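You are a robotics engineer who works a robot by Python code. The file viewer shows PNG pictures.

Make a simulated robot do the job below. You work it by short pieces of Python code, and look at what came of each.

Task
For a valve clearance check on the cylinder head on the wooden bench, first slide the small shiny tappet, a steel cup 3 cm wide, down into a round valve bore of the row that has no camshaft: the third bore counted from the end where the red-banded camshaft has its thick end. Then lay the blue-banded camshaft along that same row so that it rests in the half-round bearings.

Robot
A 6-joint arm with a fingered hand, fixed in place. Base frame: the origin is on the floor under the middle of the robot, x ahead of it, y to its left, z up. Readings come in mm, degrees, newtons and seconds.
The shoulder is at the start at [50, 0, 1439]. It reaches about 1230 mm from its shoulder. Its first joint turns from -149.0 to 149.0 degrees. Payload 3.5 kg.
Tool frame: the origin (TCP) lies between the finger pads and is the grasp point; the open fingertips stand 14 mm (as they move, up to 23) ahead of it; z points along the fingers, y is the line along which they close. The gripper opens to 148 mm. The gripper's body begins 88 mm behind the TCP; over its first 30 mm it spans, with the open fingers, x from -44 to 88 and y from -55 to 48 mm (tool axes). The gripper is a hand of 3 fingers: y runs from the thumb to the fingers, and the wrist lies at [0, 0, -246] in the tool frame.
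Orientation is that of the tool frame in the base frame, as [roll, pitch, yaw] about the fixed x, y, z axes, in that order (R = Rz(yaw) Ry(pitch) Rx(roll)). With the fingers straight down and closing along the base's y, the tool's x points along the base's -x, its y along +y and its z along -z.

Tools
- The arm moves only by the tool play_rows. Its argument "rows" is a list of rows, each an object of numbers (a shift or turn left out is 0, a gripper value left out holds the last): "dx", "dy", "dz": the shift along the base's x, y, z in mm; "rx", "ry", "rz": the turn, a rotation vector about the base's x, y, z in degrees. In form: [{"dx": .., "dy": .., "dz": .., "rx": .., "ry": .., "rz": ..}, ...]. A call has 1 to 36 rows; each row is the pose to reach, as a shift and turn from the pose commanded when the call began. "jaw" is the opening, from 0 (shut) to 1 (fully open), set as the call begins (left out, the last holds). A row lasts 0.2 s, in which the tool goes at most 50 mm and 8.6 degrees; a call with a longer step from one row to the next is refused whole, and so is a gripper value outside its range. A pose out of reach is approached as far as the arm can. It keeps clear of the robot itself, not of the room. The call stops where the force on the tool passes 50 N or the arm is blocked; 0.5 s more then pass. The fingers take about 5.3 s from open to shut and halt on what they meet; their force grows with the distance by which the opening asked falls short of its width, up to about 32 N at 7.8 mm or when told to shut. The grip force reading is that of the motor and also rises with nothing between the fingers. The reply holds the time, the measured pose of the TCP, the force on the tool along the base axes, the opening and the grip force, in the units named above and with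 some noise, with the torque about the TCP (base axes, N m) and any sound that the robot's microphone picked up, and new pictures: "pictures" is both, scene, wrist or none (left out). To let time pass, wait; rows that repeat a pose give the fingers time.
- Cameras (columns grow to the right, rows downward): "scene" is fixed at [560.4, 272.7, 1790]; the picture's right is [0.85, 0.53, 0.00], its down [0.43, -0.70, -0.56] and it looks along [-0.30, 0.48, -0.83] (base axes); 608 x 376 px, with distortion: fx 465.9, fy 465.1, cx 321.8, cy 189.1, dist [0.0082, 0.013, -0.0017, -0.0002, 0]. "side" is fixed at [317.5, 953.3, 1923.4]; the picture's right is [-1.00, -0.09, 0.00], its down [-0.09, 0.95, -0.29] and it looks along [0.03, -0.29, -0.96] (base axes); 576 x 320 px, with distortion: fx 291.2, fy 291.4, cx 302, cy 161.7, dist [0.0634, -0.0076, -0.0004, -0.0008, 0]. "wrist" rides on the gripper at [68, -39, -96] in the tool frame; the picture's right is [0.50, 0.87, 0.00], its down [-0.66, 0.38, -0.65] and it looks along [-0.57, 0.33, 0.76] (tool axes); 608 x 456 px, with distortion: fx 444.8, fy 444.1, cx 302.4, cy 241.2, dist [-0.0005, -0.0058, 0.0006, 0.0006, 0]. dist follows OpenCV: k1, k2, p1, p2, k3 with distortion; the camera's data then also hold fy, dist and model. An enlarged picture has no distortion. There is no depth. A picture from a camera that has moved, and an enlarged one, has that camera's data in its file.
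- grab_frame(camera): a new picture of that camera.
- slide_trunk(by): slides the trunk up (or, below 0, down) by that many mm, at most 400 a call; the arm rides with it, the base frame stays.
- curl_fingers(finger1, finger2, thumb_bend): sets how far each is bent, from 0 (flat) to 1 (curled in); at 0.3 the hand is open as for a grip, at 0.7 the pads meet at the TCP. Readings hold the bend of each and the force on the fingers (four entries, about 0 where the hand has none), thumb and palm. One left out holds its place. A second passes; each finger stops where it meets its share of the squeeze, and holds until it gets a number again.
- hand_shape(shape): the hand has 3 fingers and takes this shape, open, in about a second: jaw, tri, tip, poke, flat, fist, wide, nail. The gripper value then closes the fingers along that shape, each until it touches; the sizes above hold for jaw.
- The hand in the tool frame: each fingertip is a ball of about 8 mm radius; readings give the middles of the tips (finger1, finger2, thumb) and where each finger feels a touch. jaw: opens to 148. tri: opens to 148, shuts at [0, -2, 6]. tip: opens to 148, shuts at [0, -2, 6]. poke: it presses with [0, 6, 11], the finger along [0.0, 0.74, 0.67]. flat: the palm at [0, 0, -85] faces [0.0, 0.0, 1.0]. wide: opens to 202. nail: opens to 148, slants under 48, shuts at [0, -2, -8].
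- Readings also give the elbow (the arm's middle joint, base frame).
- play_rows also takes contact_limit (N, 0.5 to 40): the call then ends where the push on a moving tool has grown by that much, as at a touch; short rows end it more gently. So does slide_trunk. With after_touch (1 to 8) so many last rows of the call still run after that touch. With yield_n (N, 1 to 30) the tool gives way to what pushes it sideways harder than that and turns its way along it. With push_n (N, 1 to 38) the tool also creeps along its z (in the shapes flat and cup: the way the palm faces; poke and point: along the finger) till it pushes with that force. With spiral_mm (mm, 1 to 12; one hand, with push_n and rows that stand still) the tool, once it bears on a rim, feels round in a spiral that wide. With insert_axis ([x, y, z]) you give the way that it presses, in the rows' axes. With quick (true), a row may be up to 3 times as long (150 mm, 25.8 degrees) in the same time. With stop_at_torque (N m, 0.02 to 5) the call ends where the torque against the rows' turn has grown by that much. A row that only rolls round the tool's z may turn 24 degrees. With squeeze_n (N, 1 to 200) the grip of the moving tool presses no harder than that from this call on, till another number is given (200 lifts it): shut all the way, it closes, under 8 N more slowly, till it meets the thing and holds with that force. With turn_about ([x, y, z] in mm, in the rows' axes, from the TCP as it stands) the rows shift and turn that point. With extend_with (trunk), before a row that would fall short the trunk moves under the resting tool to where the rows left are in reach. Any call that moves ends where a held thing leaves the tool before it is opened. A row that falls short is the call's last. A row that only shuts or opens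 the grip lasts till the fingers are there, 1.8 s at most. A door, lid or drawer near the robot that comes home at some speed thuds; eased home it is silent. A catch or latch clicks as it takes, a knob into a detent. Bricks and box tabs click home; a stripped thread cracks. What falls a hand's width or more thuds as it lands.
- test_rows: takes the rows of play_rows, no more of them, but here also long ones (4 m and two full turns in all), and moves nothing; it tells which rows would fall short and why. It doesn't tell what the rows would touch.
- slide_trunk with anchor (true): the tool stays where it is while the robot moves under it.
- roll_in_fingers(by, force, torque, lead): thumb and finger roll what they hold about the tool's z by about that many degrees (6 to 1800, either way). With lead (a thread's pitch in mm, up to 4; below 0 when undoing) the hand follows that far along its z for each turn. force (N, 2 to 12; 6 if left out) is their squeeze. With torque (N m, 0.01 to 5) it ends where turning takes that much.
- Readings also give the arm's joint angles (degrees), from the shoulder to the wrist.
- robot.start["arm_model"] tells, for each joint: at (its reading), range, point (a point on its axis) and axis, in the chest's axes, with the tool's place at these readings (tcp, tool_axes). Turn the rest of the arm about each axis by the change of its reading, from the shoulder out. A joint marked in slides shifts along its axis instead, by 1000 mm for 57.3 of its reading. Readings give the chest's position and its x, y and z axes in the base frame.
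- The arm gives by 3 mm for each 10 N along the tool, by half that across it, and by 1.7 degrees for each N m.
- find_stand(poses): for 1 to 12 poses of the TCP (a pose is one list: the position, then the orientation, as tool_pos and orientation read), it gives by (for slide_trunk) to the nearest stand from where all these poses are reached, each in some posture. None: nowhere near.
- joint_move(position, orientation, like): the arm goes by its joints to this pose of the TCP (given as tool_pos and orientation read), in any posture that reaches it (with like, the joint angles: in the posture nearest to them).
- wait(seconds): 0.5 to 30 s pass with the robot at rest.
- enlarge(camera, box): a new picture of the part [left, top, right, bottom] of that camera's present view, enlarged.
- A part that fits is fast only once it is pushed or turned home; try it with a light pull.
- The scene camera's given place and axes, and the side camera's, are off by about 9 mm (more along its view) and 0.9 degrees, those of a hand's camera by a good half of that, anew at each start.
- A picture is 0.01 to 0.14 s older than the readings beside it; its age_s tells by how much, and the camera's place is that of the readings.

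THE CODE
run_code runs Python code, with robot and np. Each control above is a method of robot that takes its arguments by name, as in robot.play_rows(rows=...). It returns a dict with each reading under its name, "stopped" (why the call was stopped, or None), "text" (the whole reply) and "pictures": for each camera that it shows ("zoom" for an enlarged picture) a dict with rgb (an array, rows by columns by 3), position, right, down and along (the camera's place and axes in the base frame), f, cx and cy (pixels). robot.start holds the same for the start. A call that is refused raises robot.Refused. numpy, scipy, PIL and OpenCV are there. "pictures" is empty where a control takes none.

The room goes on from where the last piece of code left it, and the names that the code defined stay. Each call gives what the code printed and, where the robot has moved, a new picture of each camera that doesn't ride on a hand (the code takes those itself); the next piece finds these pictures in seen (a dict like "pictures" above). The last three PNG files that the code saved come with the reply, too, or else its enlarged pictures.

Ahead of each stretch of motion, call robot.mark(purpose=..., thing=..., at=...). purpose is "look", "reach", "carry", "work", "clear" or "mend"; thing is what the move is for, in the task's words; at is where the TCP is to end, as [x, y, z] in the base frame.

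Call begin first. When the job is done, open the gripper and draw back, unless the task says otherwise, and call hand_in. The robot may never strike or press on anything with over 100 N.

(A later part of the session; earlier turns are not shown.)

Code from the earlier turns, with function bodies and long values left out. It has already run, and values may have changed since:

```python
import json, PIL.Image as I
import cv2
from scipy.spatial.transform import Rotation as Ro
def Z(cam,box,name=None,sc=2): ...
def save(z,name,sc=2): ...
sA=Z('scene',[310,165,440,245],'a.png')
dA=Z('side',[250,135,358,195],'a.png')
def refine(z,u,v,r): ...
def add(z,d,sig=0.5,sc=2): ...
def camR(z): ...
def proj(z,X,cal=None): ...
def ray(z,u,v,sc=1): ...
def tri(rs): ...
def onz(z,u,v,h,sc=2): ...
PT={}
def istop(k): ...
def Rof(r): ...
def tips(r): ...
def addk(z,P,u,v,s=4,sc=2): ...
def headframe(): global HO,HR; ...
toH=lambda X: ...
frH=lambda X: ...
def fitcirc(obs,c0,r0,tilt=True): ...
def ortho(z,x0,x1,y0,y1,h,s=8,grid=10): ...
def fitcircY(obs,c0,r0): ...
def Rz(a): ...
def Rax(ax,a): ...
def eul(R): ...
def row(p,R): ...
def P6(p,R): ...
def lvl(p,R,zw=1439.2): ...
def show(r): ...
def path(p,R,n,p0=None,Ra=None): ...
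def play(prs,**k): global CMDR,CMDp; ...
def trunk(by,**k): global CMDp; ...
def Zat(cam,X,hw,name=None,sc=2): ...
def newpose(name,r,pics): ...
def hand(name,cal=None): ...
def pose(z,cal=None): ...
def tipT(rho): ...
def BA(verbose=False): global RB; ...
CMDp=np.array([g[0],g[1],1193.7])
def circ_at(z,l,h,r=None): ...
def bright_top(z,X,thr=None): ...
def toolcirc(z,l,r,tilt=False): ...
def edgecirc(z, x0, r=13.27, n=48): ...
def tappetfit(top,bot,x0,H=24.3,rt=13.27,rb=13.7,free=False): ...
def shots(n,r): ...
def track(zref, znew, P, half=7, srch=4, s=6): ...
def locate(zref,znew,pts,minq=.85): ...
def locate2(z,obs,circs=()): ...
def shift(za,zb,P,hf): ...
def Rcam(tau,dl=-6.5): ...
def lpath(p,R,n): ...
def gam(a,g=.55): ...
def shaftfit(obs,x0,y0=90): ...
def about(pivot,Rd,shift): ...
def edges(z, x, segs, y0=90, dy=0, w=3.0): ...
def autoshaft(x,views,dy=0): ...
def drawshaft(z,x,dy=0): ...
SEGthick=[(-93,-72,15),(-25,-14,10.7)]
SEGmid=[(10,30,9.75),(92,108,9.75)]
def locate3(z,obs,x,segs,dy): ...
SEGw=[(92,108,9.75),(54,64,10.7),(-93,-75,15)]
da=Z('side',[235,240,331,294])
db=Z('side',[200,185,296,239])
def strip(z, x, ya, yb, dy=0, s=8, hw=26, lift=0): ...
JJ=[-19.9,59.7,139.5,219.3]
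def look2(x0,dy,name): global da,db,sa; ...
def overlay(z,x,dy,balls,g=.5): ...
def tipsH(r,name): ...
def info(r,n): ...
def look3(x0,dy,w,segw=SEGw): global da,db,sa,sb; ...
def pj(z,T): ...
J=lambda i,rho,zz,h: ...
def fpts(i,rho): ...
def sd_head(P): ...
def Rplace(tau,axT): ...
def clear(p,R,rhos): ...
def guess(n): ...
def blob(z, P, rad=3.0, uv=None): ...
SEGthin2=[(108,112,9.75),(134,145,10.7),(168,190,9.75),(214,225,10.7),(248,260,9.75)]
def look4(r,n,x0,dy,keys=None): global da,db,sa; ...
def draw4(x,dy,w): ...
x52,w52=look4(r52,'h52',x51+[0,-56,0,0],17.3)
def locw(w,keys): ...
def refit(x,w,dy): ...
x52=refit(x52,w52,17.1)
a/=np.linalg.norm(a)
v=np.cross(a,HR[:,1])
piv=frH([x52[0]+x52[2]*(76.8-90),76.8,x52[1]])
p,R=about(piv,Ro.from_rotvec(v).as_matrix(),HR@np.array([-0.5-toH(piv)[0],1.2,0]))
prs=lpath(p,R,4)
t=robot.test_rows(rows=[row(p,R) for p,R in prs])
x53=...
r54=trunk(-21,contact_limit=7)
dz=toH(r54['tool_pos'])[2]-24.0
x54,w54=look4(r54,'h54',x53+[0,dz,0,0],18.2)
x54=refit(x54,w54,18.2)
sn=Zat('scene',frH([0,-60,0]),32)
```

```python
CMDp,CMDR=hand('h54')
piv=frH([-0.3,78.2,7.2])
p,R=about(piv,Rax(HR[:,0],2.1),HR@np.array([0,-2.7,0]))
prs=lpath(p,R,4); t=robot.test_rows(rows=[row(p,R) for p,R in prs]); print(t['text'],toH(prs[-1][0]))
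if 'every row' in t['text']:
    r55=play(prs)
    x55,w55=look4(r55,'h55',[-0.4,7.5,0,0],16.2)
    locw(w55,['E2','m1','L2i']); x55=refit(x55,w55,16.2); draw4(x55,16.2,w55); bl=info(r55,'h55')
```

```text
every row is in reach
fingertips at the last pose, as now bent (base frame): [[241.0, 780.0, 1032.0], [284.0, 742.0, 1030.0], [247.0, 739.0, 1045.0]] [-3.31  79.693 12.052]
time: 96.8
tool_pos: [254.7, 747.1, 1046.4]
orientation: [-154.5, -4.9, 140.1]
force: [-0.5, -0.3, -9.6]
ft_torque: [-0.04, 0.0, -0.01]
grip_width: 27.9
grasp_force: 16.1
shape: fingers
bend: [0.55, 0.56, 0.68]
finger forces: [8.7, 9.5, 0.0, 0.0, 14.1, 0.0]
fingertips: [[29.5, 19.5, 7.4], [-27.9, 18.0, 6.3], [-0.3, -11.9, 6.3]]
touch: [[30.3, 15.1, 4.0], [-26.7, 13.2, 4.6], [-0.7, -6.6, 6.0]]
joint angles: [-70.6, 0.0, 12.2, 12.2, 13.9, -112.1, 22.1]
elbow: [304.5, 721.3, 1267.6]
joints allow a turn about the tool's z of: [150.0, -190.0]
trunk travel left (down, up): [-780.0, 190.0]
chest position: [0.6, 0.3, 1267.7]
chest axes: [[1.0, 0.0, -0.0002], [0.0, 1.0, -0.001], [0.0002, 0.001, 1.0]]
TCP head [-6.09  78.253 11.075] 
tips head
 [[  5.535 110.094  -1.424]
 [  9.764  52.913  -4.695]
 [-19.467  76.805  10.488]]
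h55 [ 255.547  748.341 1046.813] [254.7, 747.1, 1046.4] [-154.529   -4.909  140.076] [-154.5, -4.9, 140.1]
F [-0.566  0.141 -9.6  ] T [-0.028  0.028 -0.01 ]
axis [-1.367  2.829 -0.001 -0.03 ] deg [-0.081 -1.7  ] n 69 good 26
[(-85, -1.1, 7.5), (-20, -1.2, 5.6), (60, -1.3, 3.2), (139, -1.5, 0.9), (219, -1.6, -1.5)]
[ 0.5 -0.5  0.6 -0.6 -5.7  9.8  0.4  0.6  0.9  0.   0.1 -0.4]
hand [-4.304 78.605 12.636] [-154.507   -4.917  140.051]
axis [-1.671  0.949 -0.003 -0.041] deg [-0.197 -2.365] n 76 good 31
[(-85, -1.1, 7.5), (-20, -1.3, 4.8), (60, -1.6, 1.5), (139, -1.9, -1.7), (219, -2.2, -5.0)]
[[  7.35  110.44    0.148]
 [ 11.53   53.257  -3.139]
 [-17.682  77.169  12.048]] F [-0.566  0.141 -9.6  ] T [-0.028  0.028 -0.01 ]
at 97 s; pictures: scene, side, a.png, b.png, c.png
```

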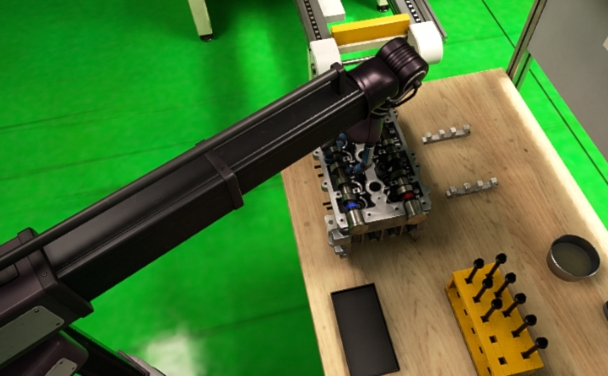

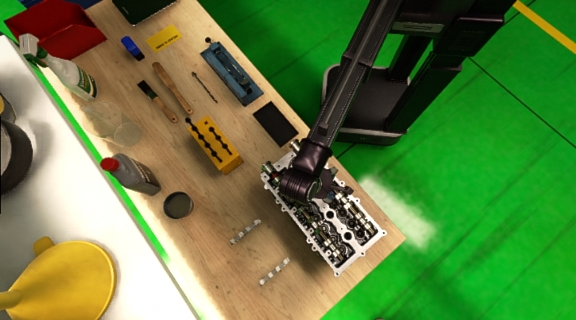

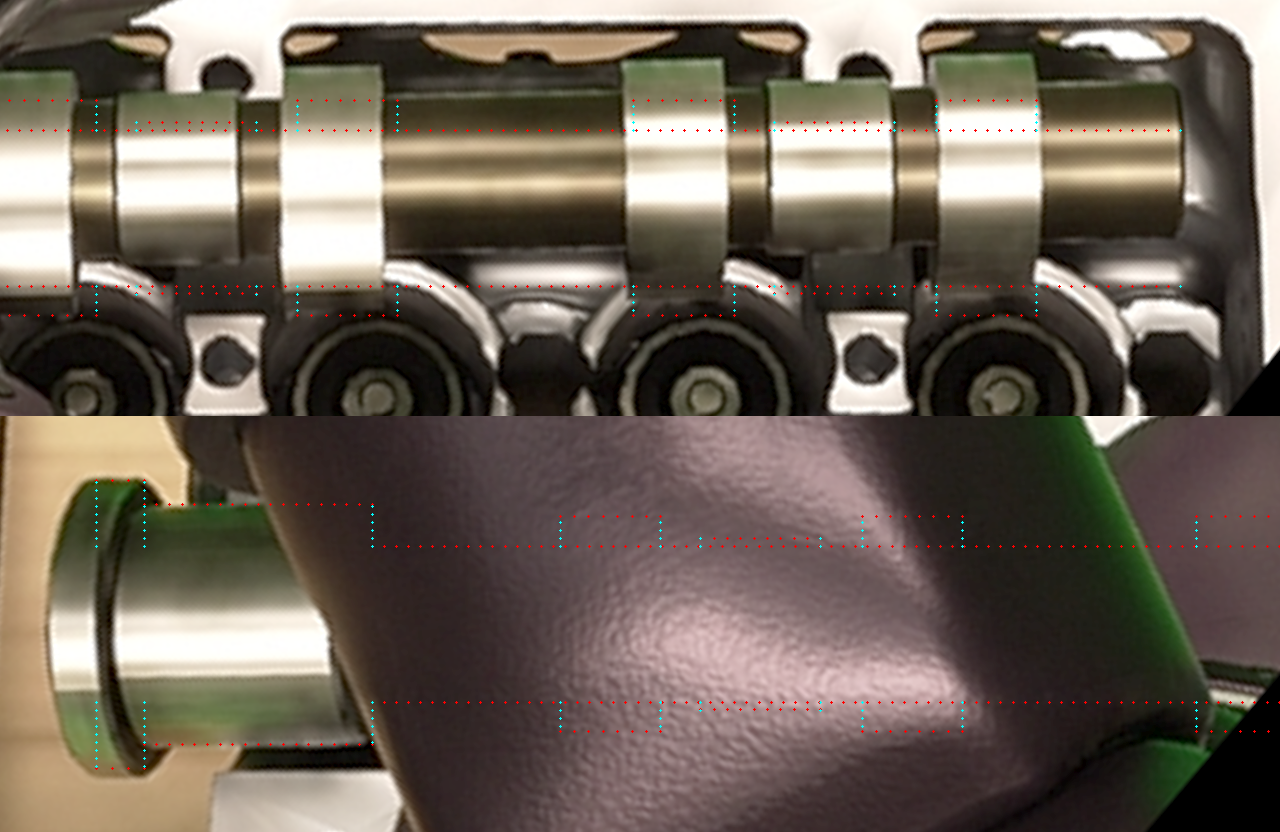

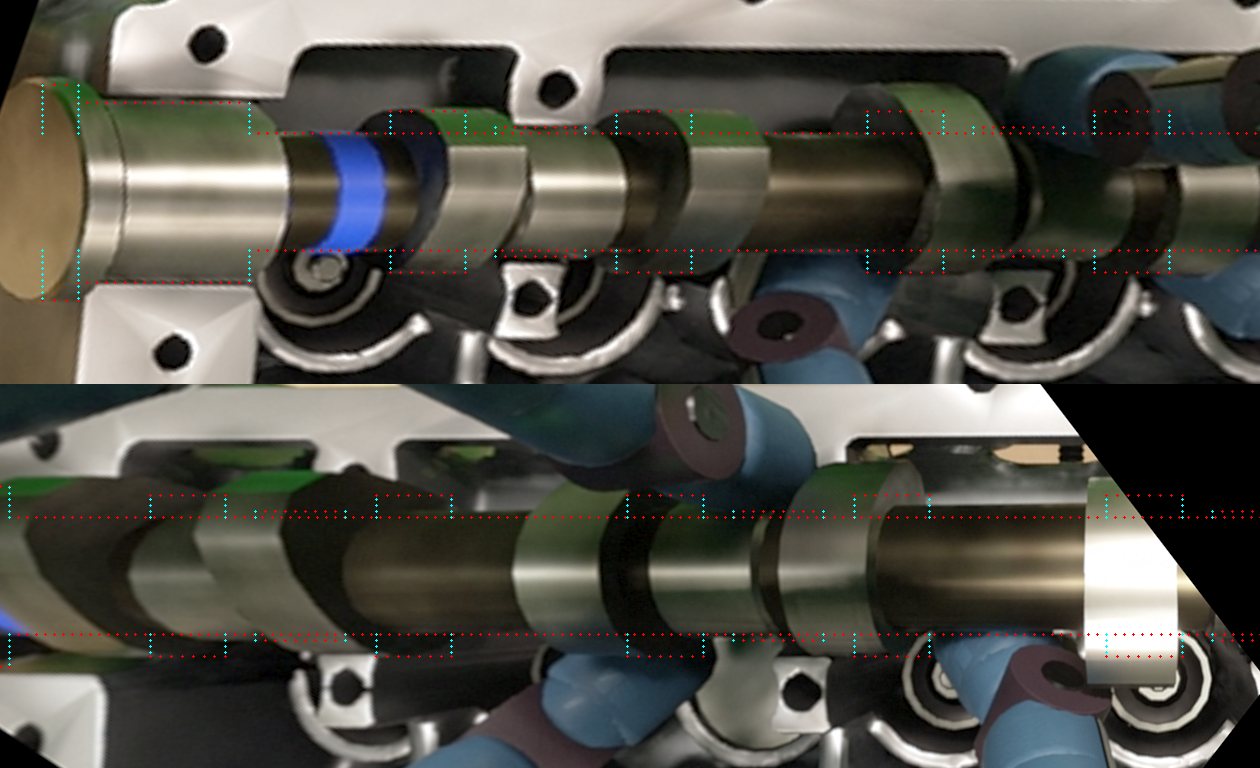

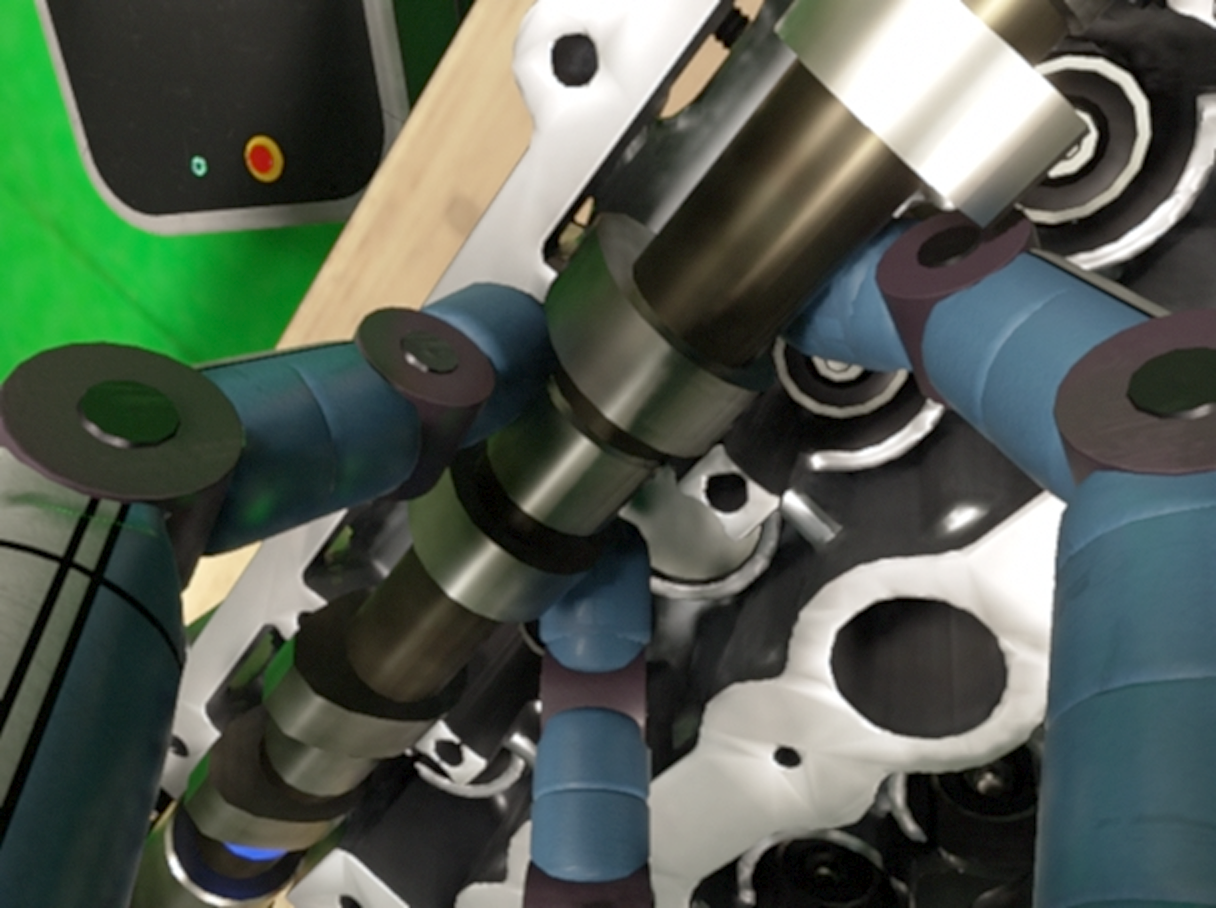

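```python
locate2(w55,[(w55,PT['E2'],blob(w55,PT['E2'],3.1),.3),(w55,PT['m1'],blob(w55,PT['m1'],2),.3),(w55,PT['L2i'],(726,492),.6),(w55,PT['L1i'],(449,752),.7)])
x55=refit([-3,8,-0.014,0],w55,14.5); x55=refit(x55,w55,14.5); draw4(x55,14.5,w55); bl=info(r55,'h55')
def axial(z,x,dy):
    # axial place from the shiny/dark steps along the top of the thin half (side camera)
    cam=toH(pose(z)[0]);a=np.array([x[2],1,x[3]]);a=a/np.linalg.norm(a);c=np.array([x[0],90,x[1]])
    n=np.cross(a,c-cam);n/=np.linalg.norm(n);n*=np.sign(n[0]);up=np.cross(n,a);g=cv2.cvtColor(z['rgb'],cv2.COLOR_RGB2GRAY).astype(np.float32);out=[]
    for j in JJ[2:]:
        for y0,y1,r in ((j-25.1,j-12.5,13.4),(j-7.5,j+7.5,10.7),(j+12.7,j+25.2,13.4)):
            e=[]
            for y,sg in((y0,1),(y1,-1)):
                t=np.linspace(-2.5,2.5,51);v=0
                for s in(-7,-5,5,7):
                    uv=proj(z,frH(c+(y+dy-90+t)[:,None]*a+s*n+np.sqrt(r*r-s*s)*up)).astype(np.float32);v=v+cv2.remap(g,uv[None,:,0],uv[None,:,1],cv2.INTER_CUBIC)[0]
                e.append(t[2+np.argmax(sg*(v[4:]-v[:-4]))])
            out.append(np.mean(e))
    print('axial',np.round(dy+np.array(out),1));return dy+np.median(out)
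print(axial(da,x55,14.5))
```

```text
[-0.1 -0.1 -0.4  0.2  0.8 -0.2  0.9  0.   0.4  0.6  0.8  0.1  0.   0.1]
hand [-4.298 78.66  12.529] [-154.525   -4.914  140.096]
axis [-2.564  9.524 -0.009  0.016] deg [-0.512  0.94 ] n 76 good 42
[(-85, -1.1, 6.9), (-20, -1.7, 8.0), (60, -2.4, 9.3), (139, -3.1, 10.6), (219, -3.8, 11.9)]
axis [-2.555  9.6   -0.009  0.017] deg [-0.496  0.992] n 76 good 44
[(-85, -1.2, 6.8), (-20, -1.7, 7.9), (60, -2.4, 9.3), (139, -3.1, 10.7), (219, -3.8, 12.1)]
[[  7.336 110.503   0.044]
 [ 11.56   53.323  -3.241]
 [-17.675  77.213  11.937]] F [-0.566  0.141 -9.6  ] T [-0.028  0.028 -0.01 ]
axial [14.3 14.4 14.4 14.2 14.3 14.2]
14.3
at 97 s; pictures: a.png, b.png, c.png
```

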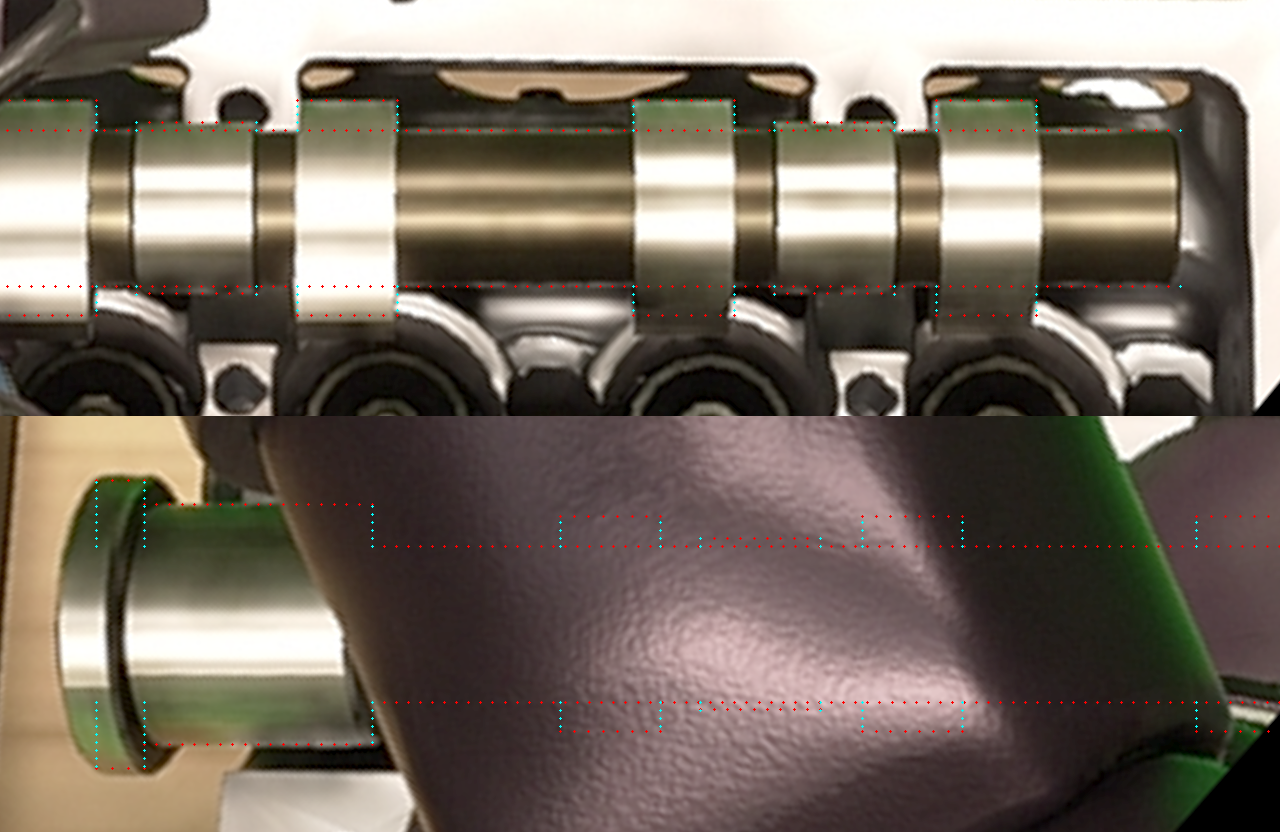

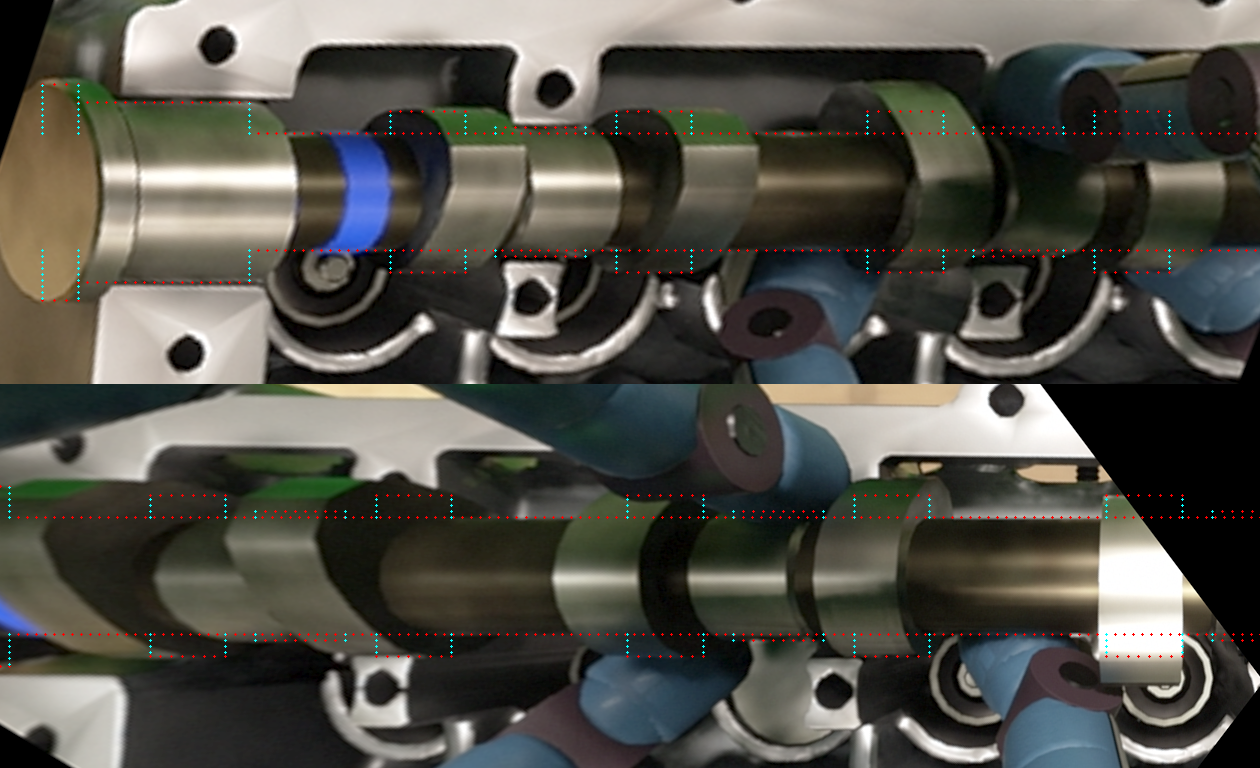

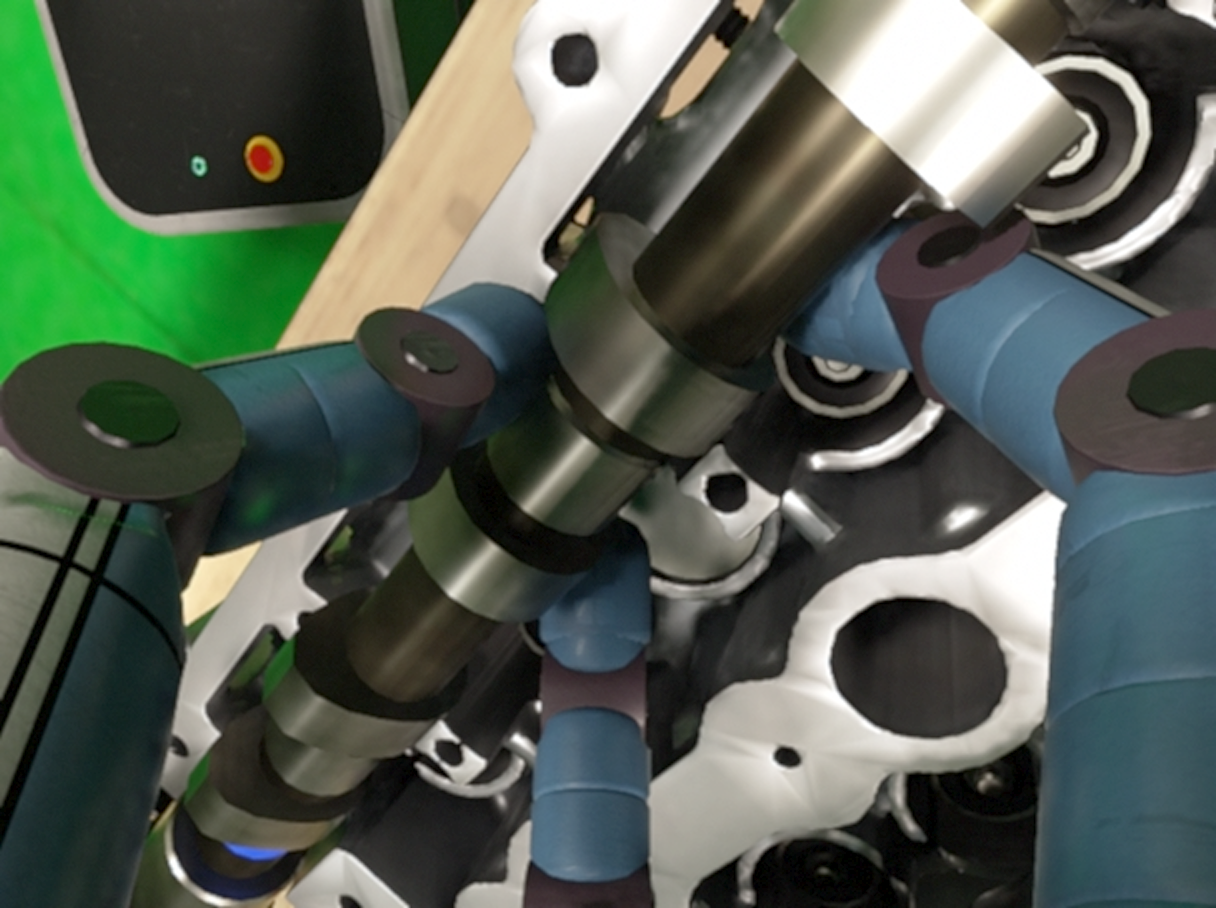

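```python
piv=CMDp+HR@np.array([1.9,-4.7,-3.2])
p,R=about(piv,Rax(HR[:,0],-0.7)@Rax(HR[:,2],-0.5),HR@np.array([2.4,2.2,0]))
r56=play(lpath(p,R,3))
def look5(r,n,x0,dy):
    x,w=look4(r,n,x0,dy); locw(w,['E2','m1']); x=refit(x0,w,dy); x=refit(x,w,dy); dy=axial(da,x,dy); draw4(x,dy,w); info(r,n); return x,w,dy
x56,w56,dy=look5(r56,'h56',[-0.7,9.3,0,0.005],16.2)
```

```text
time: 97.6
tool_pos: [255.2, 751.2, 1046.9]
orientation: [-154.3, -4.3, 139.5]
force: [0.7, 0.3, -10.1]
ft_torque: [-0.02, -0.04, -0.01]
grip_width: 27.9
grasp_force: 16.2
shape: fingers
bend: [0.55, 0.56, 0.68]
finger forces: [8.7, 9.6, 0.0, 0.0, 14.1, 0.1]
fingertips: [[29.5, 19.5, 7.4], [-27.9, 18.0, 6.3], [-0.3, -11.9, 6.3]]
touch: [[31.0, 16.1, 4.0], [-27.2, 12.6, 4.1], [0.1, -6.9, 5.8]]
joint angles: [-70.8, 0.0, 12.3, 12.3, 13.8, -112.3, 23.0]
elbow: [303.9, 725.6, 1268.5]
joints allow a turn about the tool's z of: [150.0, -190.0]
trunk travel left (down, up): [-780.0, 190.0]
chest position: [-0.5, 2.0, 1268.5]
chest axes: [[1.0, 0.0, -0.0001], [0.0, 1.0, -0.001], [0.0001, 0.001, 1.0]]
TCP head [-2.837 80.799 11.575] 
tips head
 [[  9.078 112.384  -1.295]
 [ 12.716  55.132  -3.962]
 [-16.23   79.481  11.038]]
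h56 [ 255.308  752.22  1047.878] [255.2, 751.2, 1046.9] [-154.261   -4.296  139.524] [-154.3, -4.3, 139.5]
F [  0.707  -0.283 -10.1  ] T [-0.042 -0.014 -0.01 ]
axis [-0.597  7.742  0.    -0.003] deg [ 0.023 -0.148] n 70 good 42
[(-85, -0.7, 8.2), (-20, -0.6, 8.0), (60, -0.6, 7.8), (139, -0.6, 7.6), (219, -0.5, 7.4)]
[-0.   0.   0.  -0.  -0.1  0.2  0.  -0.   0.   0.1]
hand [-2.356 81.43  12.094] [-154.278   -4.3    139.519]
axis [-0.458  8.092  0.001  0.001] deg [0.053 0.066] n 76 good 43
[(-85, -0.6, 7.9), (-20, -0.5, 8.0), (60, -0.5, 8.1), (139, -0.4, 8.2), (219, -0.3, 8.3)]
axis [-0.362  8.703  0.002  0.005] deg [0.132 0.308] n 76 good 48
[(-85, -0.7, 7.8), (-20, -0.6, 8.2), (60, -0.4, 8.6), (139, -0.2, 9.1), (219, -0.0, 9.5)]
axial [16.6 16.8 16.9 16.6 16.7 16.6]
[[  9.544 113.019  -0.782]
 [ 13.202  55.768  -3.448]
 [-15.748  80.107  11.562]] F [  0.707  -0.283 -10.1  ] T [-0.042 -0.014 -0.01 ]
at 98 s; pictures: scene, side, a.png, b.png, c.png
```

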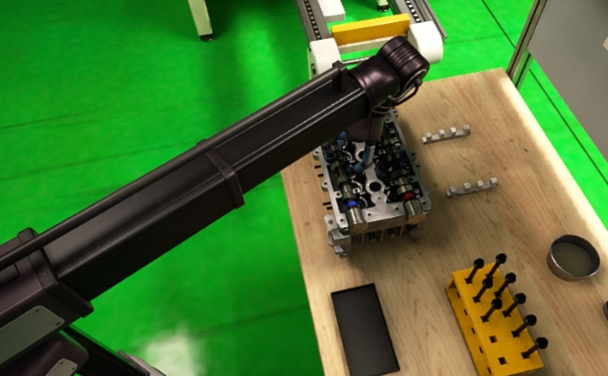

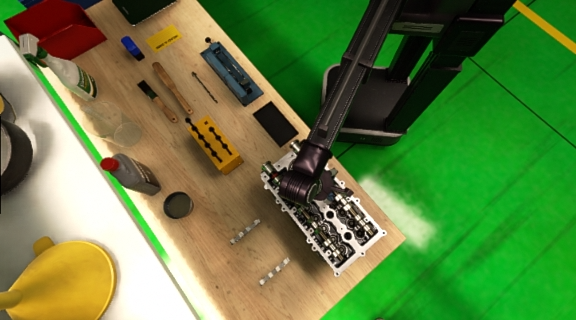

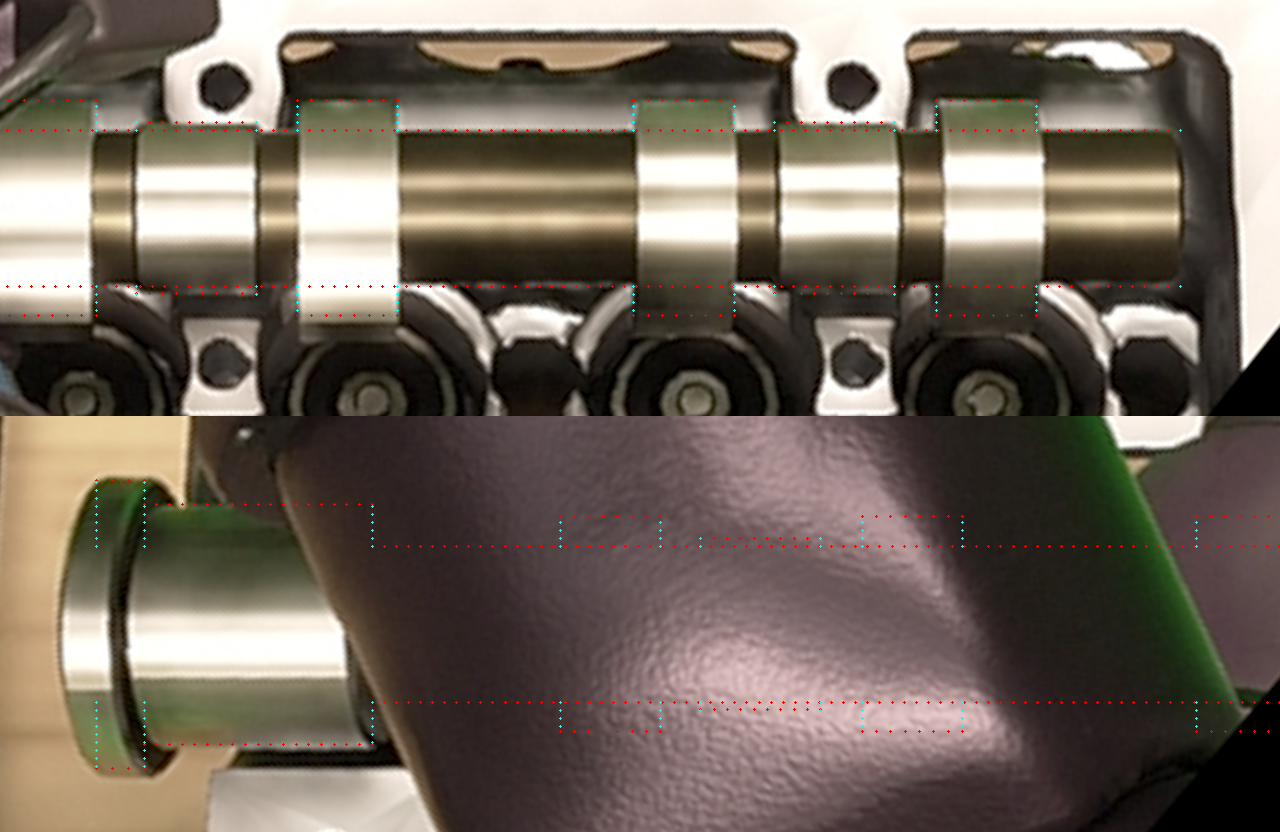

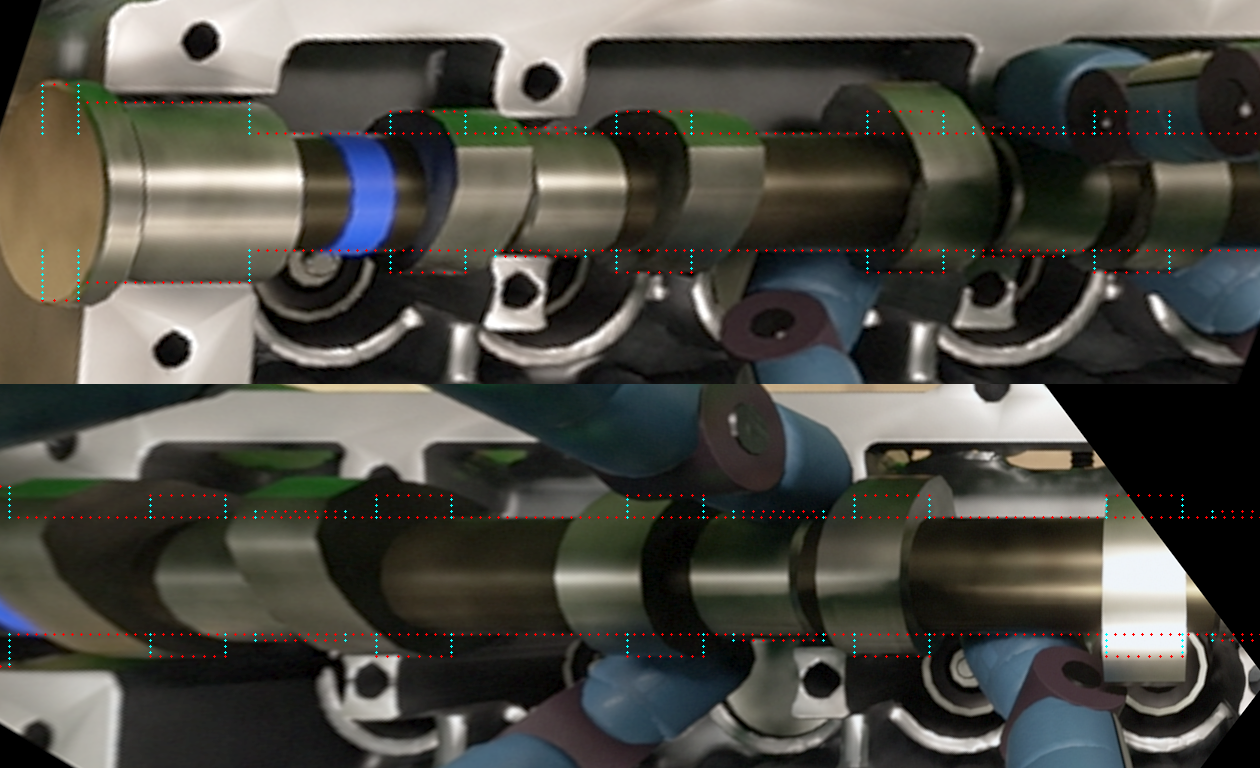

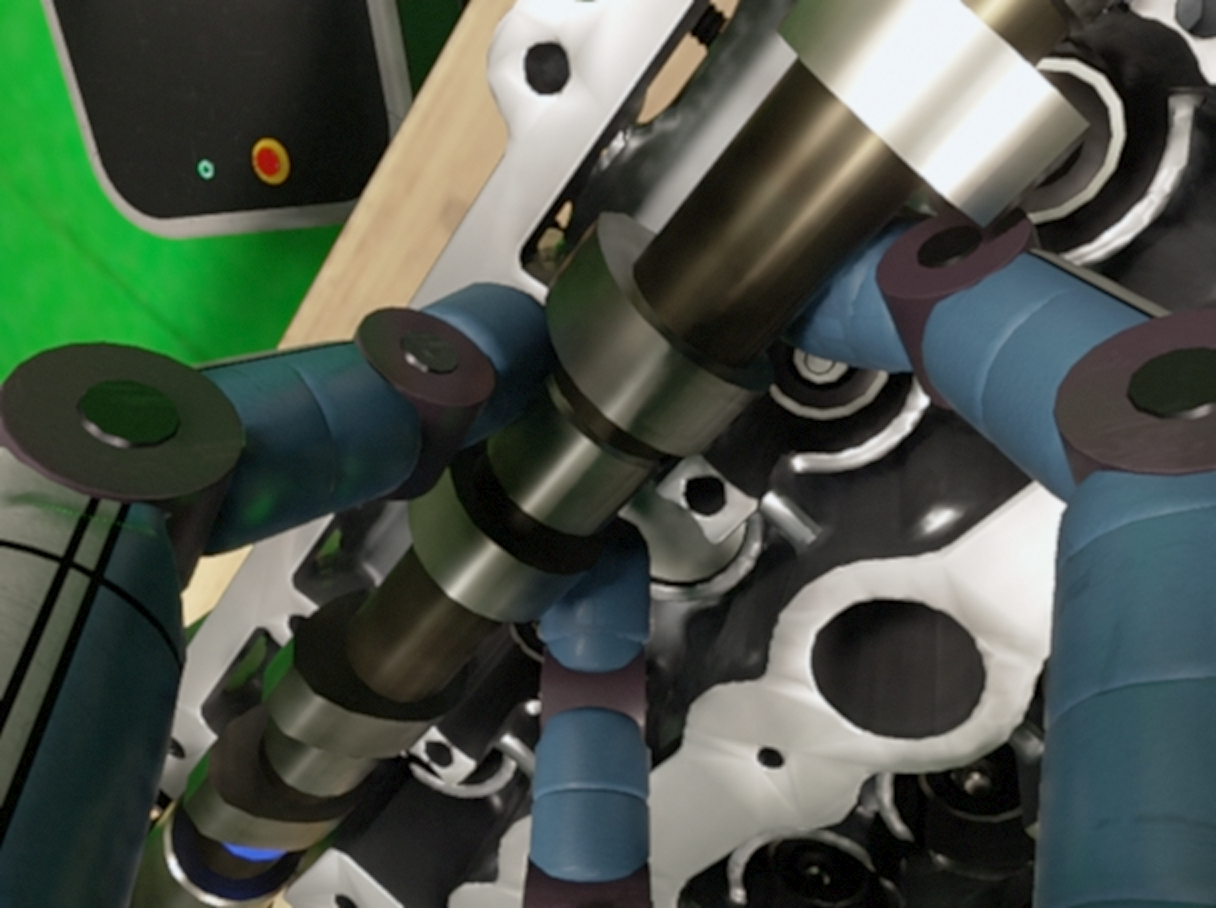

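```python
r57=trunk(-6)
x57,w57,dy=look5(r57,'h57',[-0.3,4,0,0],16.7)
```

```text
time: 98.6
tool_pos: [255.7, 752.2, 1042.6]
orientation: [-153.6, -4.3, 139.4]
force: [1.3, 3.9, 8.3]
ft_torque: [-0.32, 0.13, 0.01]
grip_width: 28.5
grasp_force: 21.3
shape: fingers
bend: [0.55, 0.57, 0.67]
finger forces: [6.8, 8.4, 0.0, 0.1, 28.3, 0.0]
fingertips: [[28.5, 19.3, 6.9], [-28.5, 16.8, 6.9], [-0.4, -13.0, 5.5]]
touch: [[30.9, 13.8, 3.5], [-27.5, 11.7, 4.2], [-3.2, -11.9, 10.3]]
joint angles: [-70.7, 0.0, 12.4, 12.4, 14.0, -113.0, 23.1]
elbow: [306.6, 729.4, 1260.7]
trunk travel left (down, up): [-774.0, 196.0]
chest position: [1.1, -0.9, 1260.8]
chest axes: [[1.0, 0.0, 0.0001], [0.0, 1.0, 0.0001], [-0.0001, -0.0001, 1.0]]
TCP head [-1.777 81.152  7.275] 
tips head
 [[ 10.13  111.685  -5.309]
 [ 12.274  54.758  -8.474]
 [-15.789  79.608   8.096]]
h57 [ 256.974  751.408 1043.895] [255.7, 752.2, 1042.6] [-153.577   -4.358  139.459] [-153.6, -4.3, 139.4]
F [3.677 1.839 8.3  ] T [-0.134  0.318  0.01 ]
axis [-0.363  6.913 -0.003  0.017] deg [-0.184  0.957] n 70 good 38
[(-85, 0.1, 4.3), (-20, -0.1, 5.4), (60, -0.3, 6.7), (139, -0.6, 8.0), (219, -0.8, 9.3)]
[ 0.  -0.  -0.   0.  -0.2  0.4  0.3  0.  -0.  -0.1]
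hand [-1.336 81.083  8.351] [-153.593   -4.326  139.423]
axis [-0.2    7.176 -0.002  0.025] deg [-0.139  1.43 ] n 76 good 44
[(-85, 0.2, 3.2), (-20, 0.0, 4.8), (60, -0.2, 6.8), (139, -0.4, 8.8), (219, -0.6, 10.8)]
axis [-0.114  7.701 -0.002  0.026] deg [-0.105  1.463] n 77 good 47
[(-85, 0.2, 3.7), (-20, 0.1, 5.3), (60, -0.1, 7.4), (139, -0.2, 9.4), (219, -0.4, 11.4)]
axial [16.7 16.8 16.8 16.3 16.3 16.2]
[[ 10.556 111.626  -4.22 ]
 [ 12.723  54.702  -7.412]
 [-15.348  79.533   9.174]] F [3.677 1.839 8.3  ] T [-0.134  0.318  0.01 ]
at 99 s; pictures: scene, side, a.png, b.png, c.png
```

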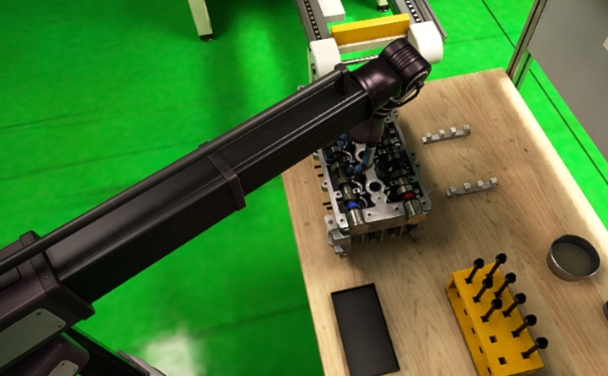

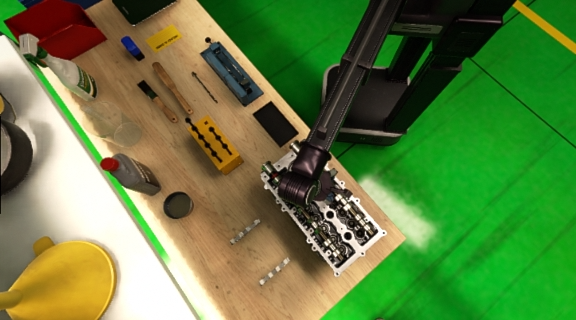

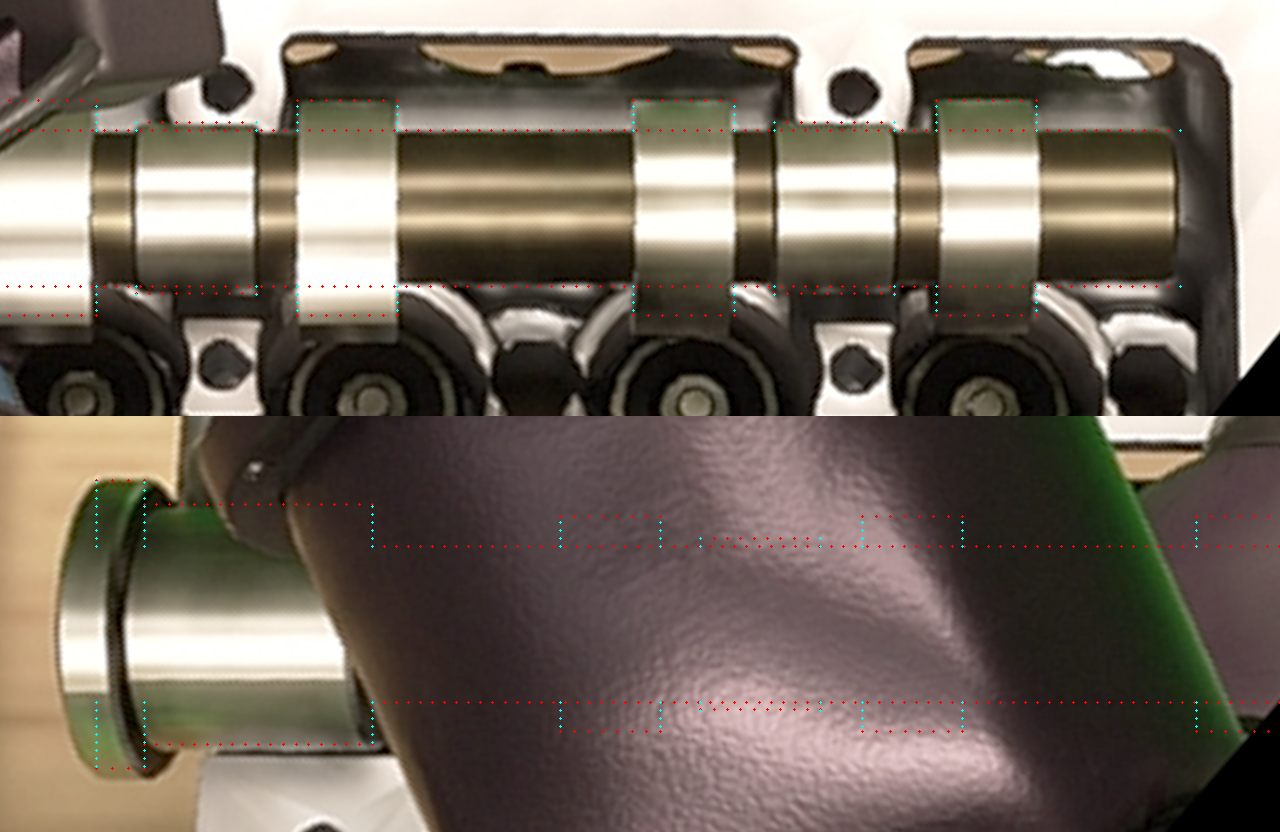

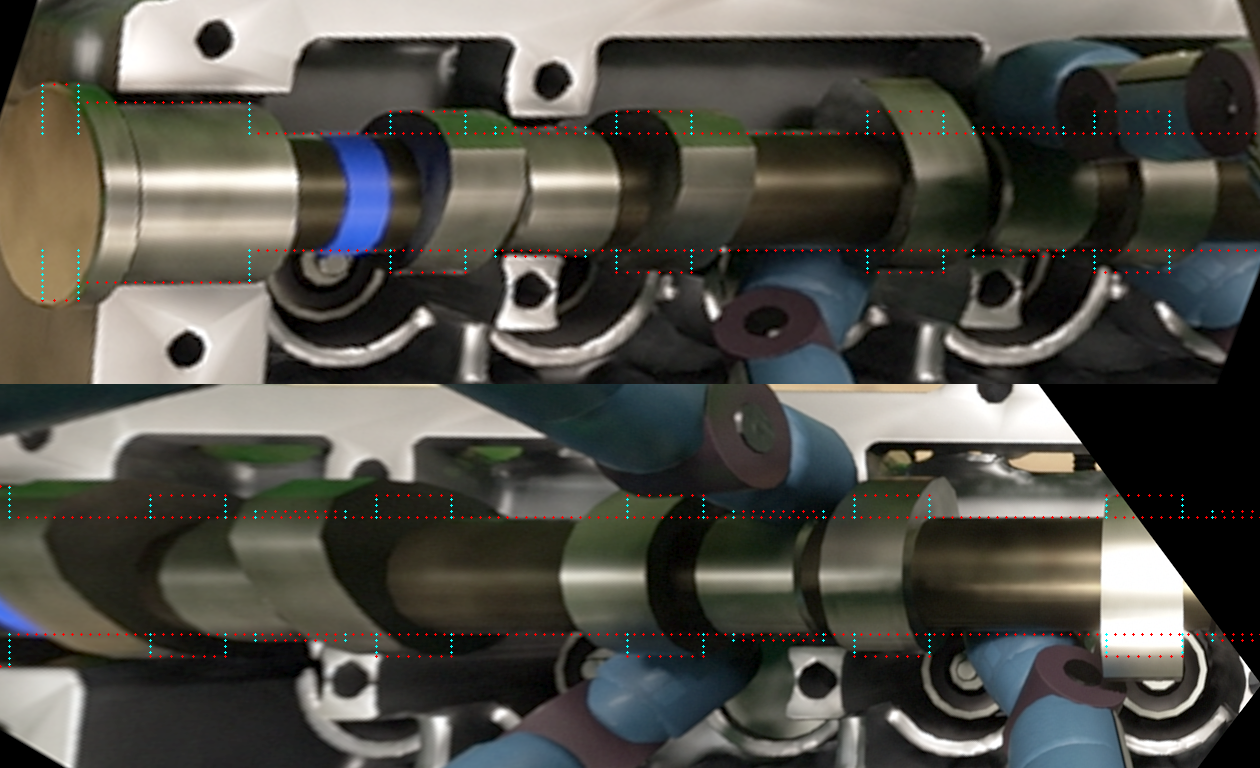

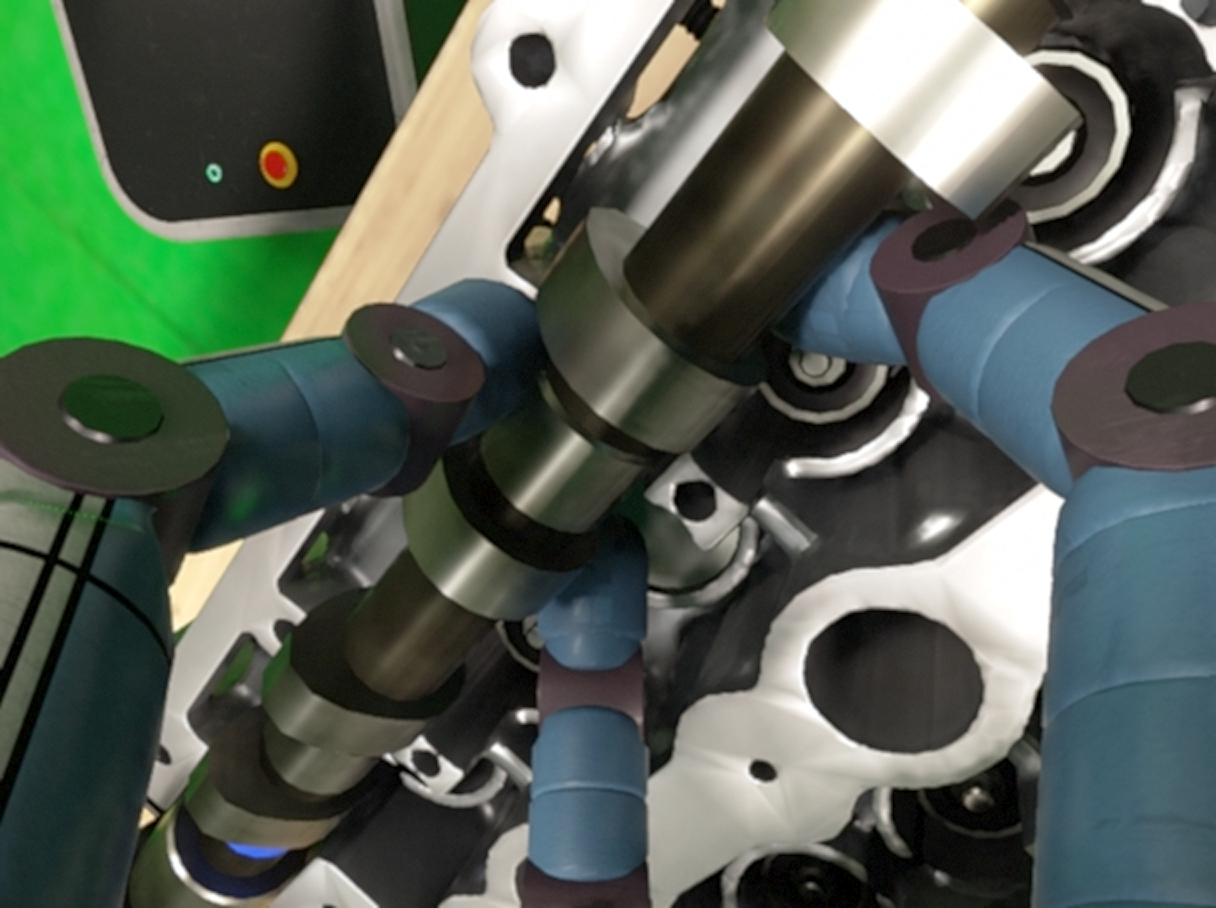

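```python
r58=show(robot.curl_fingers(finger1=0.569,finger2=0.578,thumb_bend=0.62))
x58,w58,dy=look5(r58,'h58',[-0.8,1,0,0],16.7)
```

```text
time: 99.6
tool_pos: [258.2, 754.1, 1038.8]
orientation: [-154.6, -4.4, 139.5]
force: [3.4, 4.3, -6.1]
mean force: [2.8, 3.33, -2.48]
ft_torque: [0.0, 0.0, -0.06]
grip_width: 33.5
grasp_force: 4.3
shape: fingers
bend: [0.56, 0.58, 0.62]
finger forces: [4.4, 4.1, 0.0, 0.0, 0.0, 0.1]
fingertips: [[30.7, 14.6, 5.1], [-28.1, 14.8, 5.5], [-0.3, -23.1, 6.0]]
touch: [[31.2, 9.5, 3.6], [-26.9, 9.0, 2.6], -]
joint angles: [-70.7, 0.0, 12.3, 12.3, 13.7, -111.9, 22.9]
elbow: [305.7, 727.5, 1260.5]
trunk travel left (down, up): [-774.0, 196.0]
chest position: [2.1, 1.2, 1262.7]
chest axes: [[1.0, -0.0003, -0.0005], [0.0003, 1.0, -0.0011], [0.0005, 0.0011, 1.0]]
TCP head [ 1.334 80.729  3.475] 
tips head
 [[  9.829 112.94   -5.007]
 [ 14.445  54.529  -9.964]
 [-21.983  78.244   7.927]]
h58 [ 256.531  753.114 1040.887] [258.2, 754.1, 1038.8] [-154.603   -4.445  139.441] [-154.6, -4.4, 139.5]
F [ 5.445  0.637 -6.1  ] T [ 0.    0.   -0.06]
axis [ 0.133 -0.103 -0.003  0.003] deg [-0.144  0.149] n 71 good 20
[(-85, 0.5, -0.5), (-20, 0.4, -0.3), (60, 0.2, -0.1), (139, -0.0, 0.1), (219, -0.2, 0.3)]
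[ 0.2 -0.1 -0.3  0.2  0.3 -0.   1.   0.1 -0.3 -0.7]
hand [ 0.684 80.637  6.069] [-154.624   -4.406  139.406]
axis [-0.196  0.164 -0.005  0.001] deg [-0.293  0.07 ] n 77 good 25
[(-85, 0.6, -0.0), (-20, 0.3, 0.0), (60, -0.1, 0.1), (139, -0.5, 0.2), (219, -0.9, 0.3)]
axis [-0.117 -0.519 -0.004  0.003] deg [-0.228  0.194] n 77 good 23
[(-85, 0.5, -1.1), (-20, 0.3, -0.8), (60, -0.1, -0.6), (139, -0.4, -0.3), (219, -0.7, -0.0)]
axial [15.3 15.7 15.8 16.  16.4 16.6]
[[  9.236 112.835  -2.405]
 [ 13.756  54.418  -7.368]
 [-22.64   78.191  10.512]] F [ 5.445  0.637 -6.1  ] T [ 0.    0.   -0.06]
at 100 s; pictures: scene, side, a.png, b.png, c.png
```

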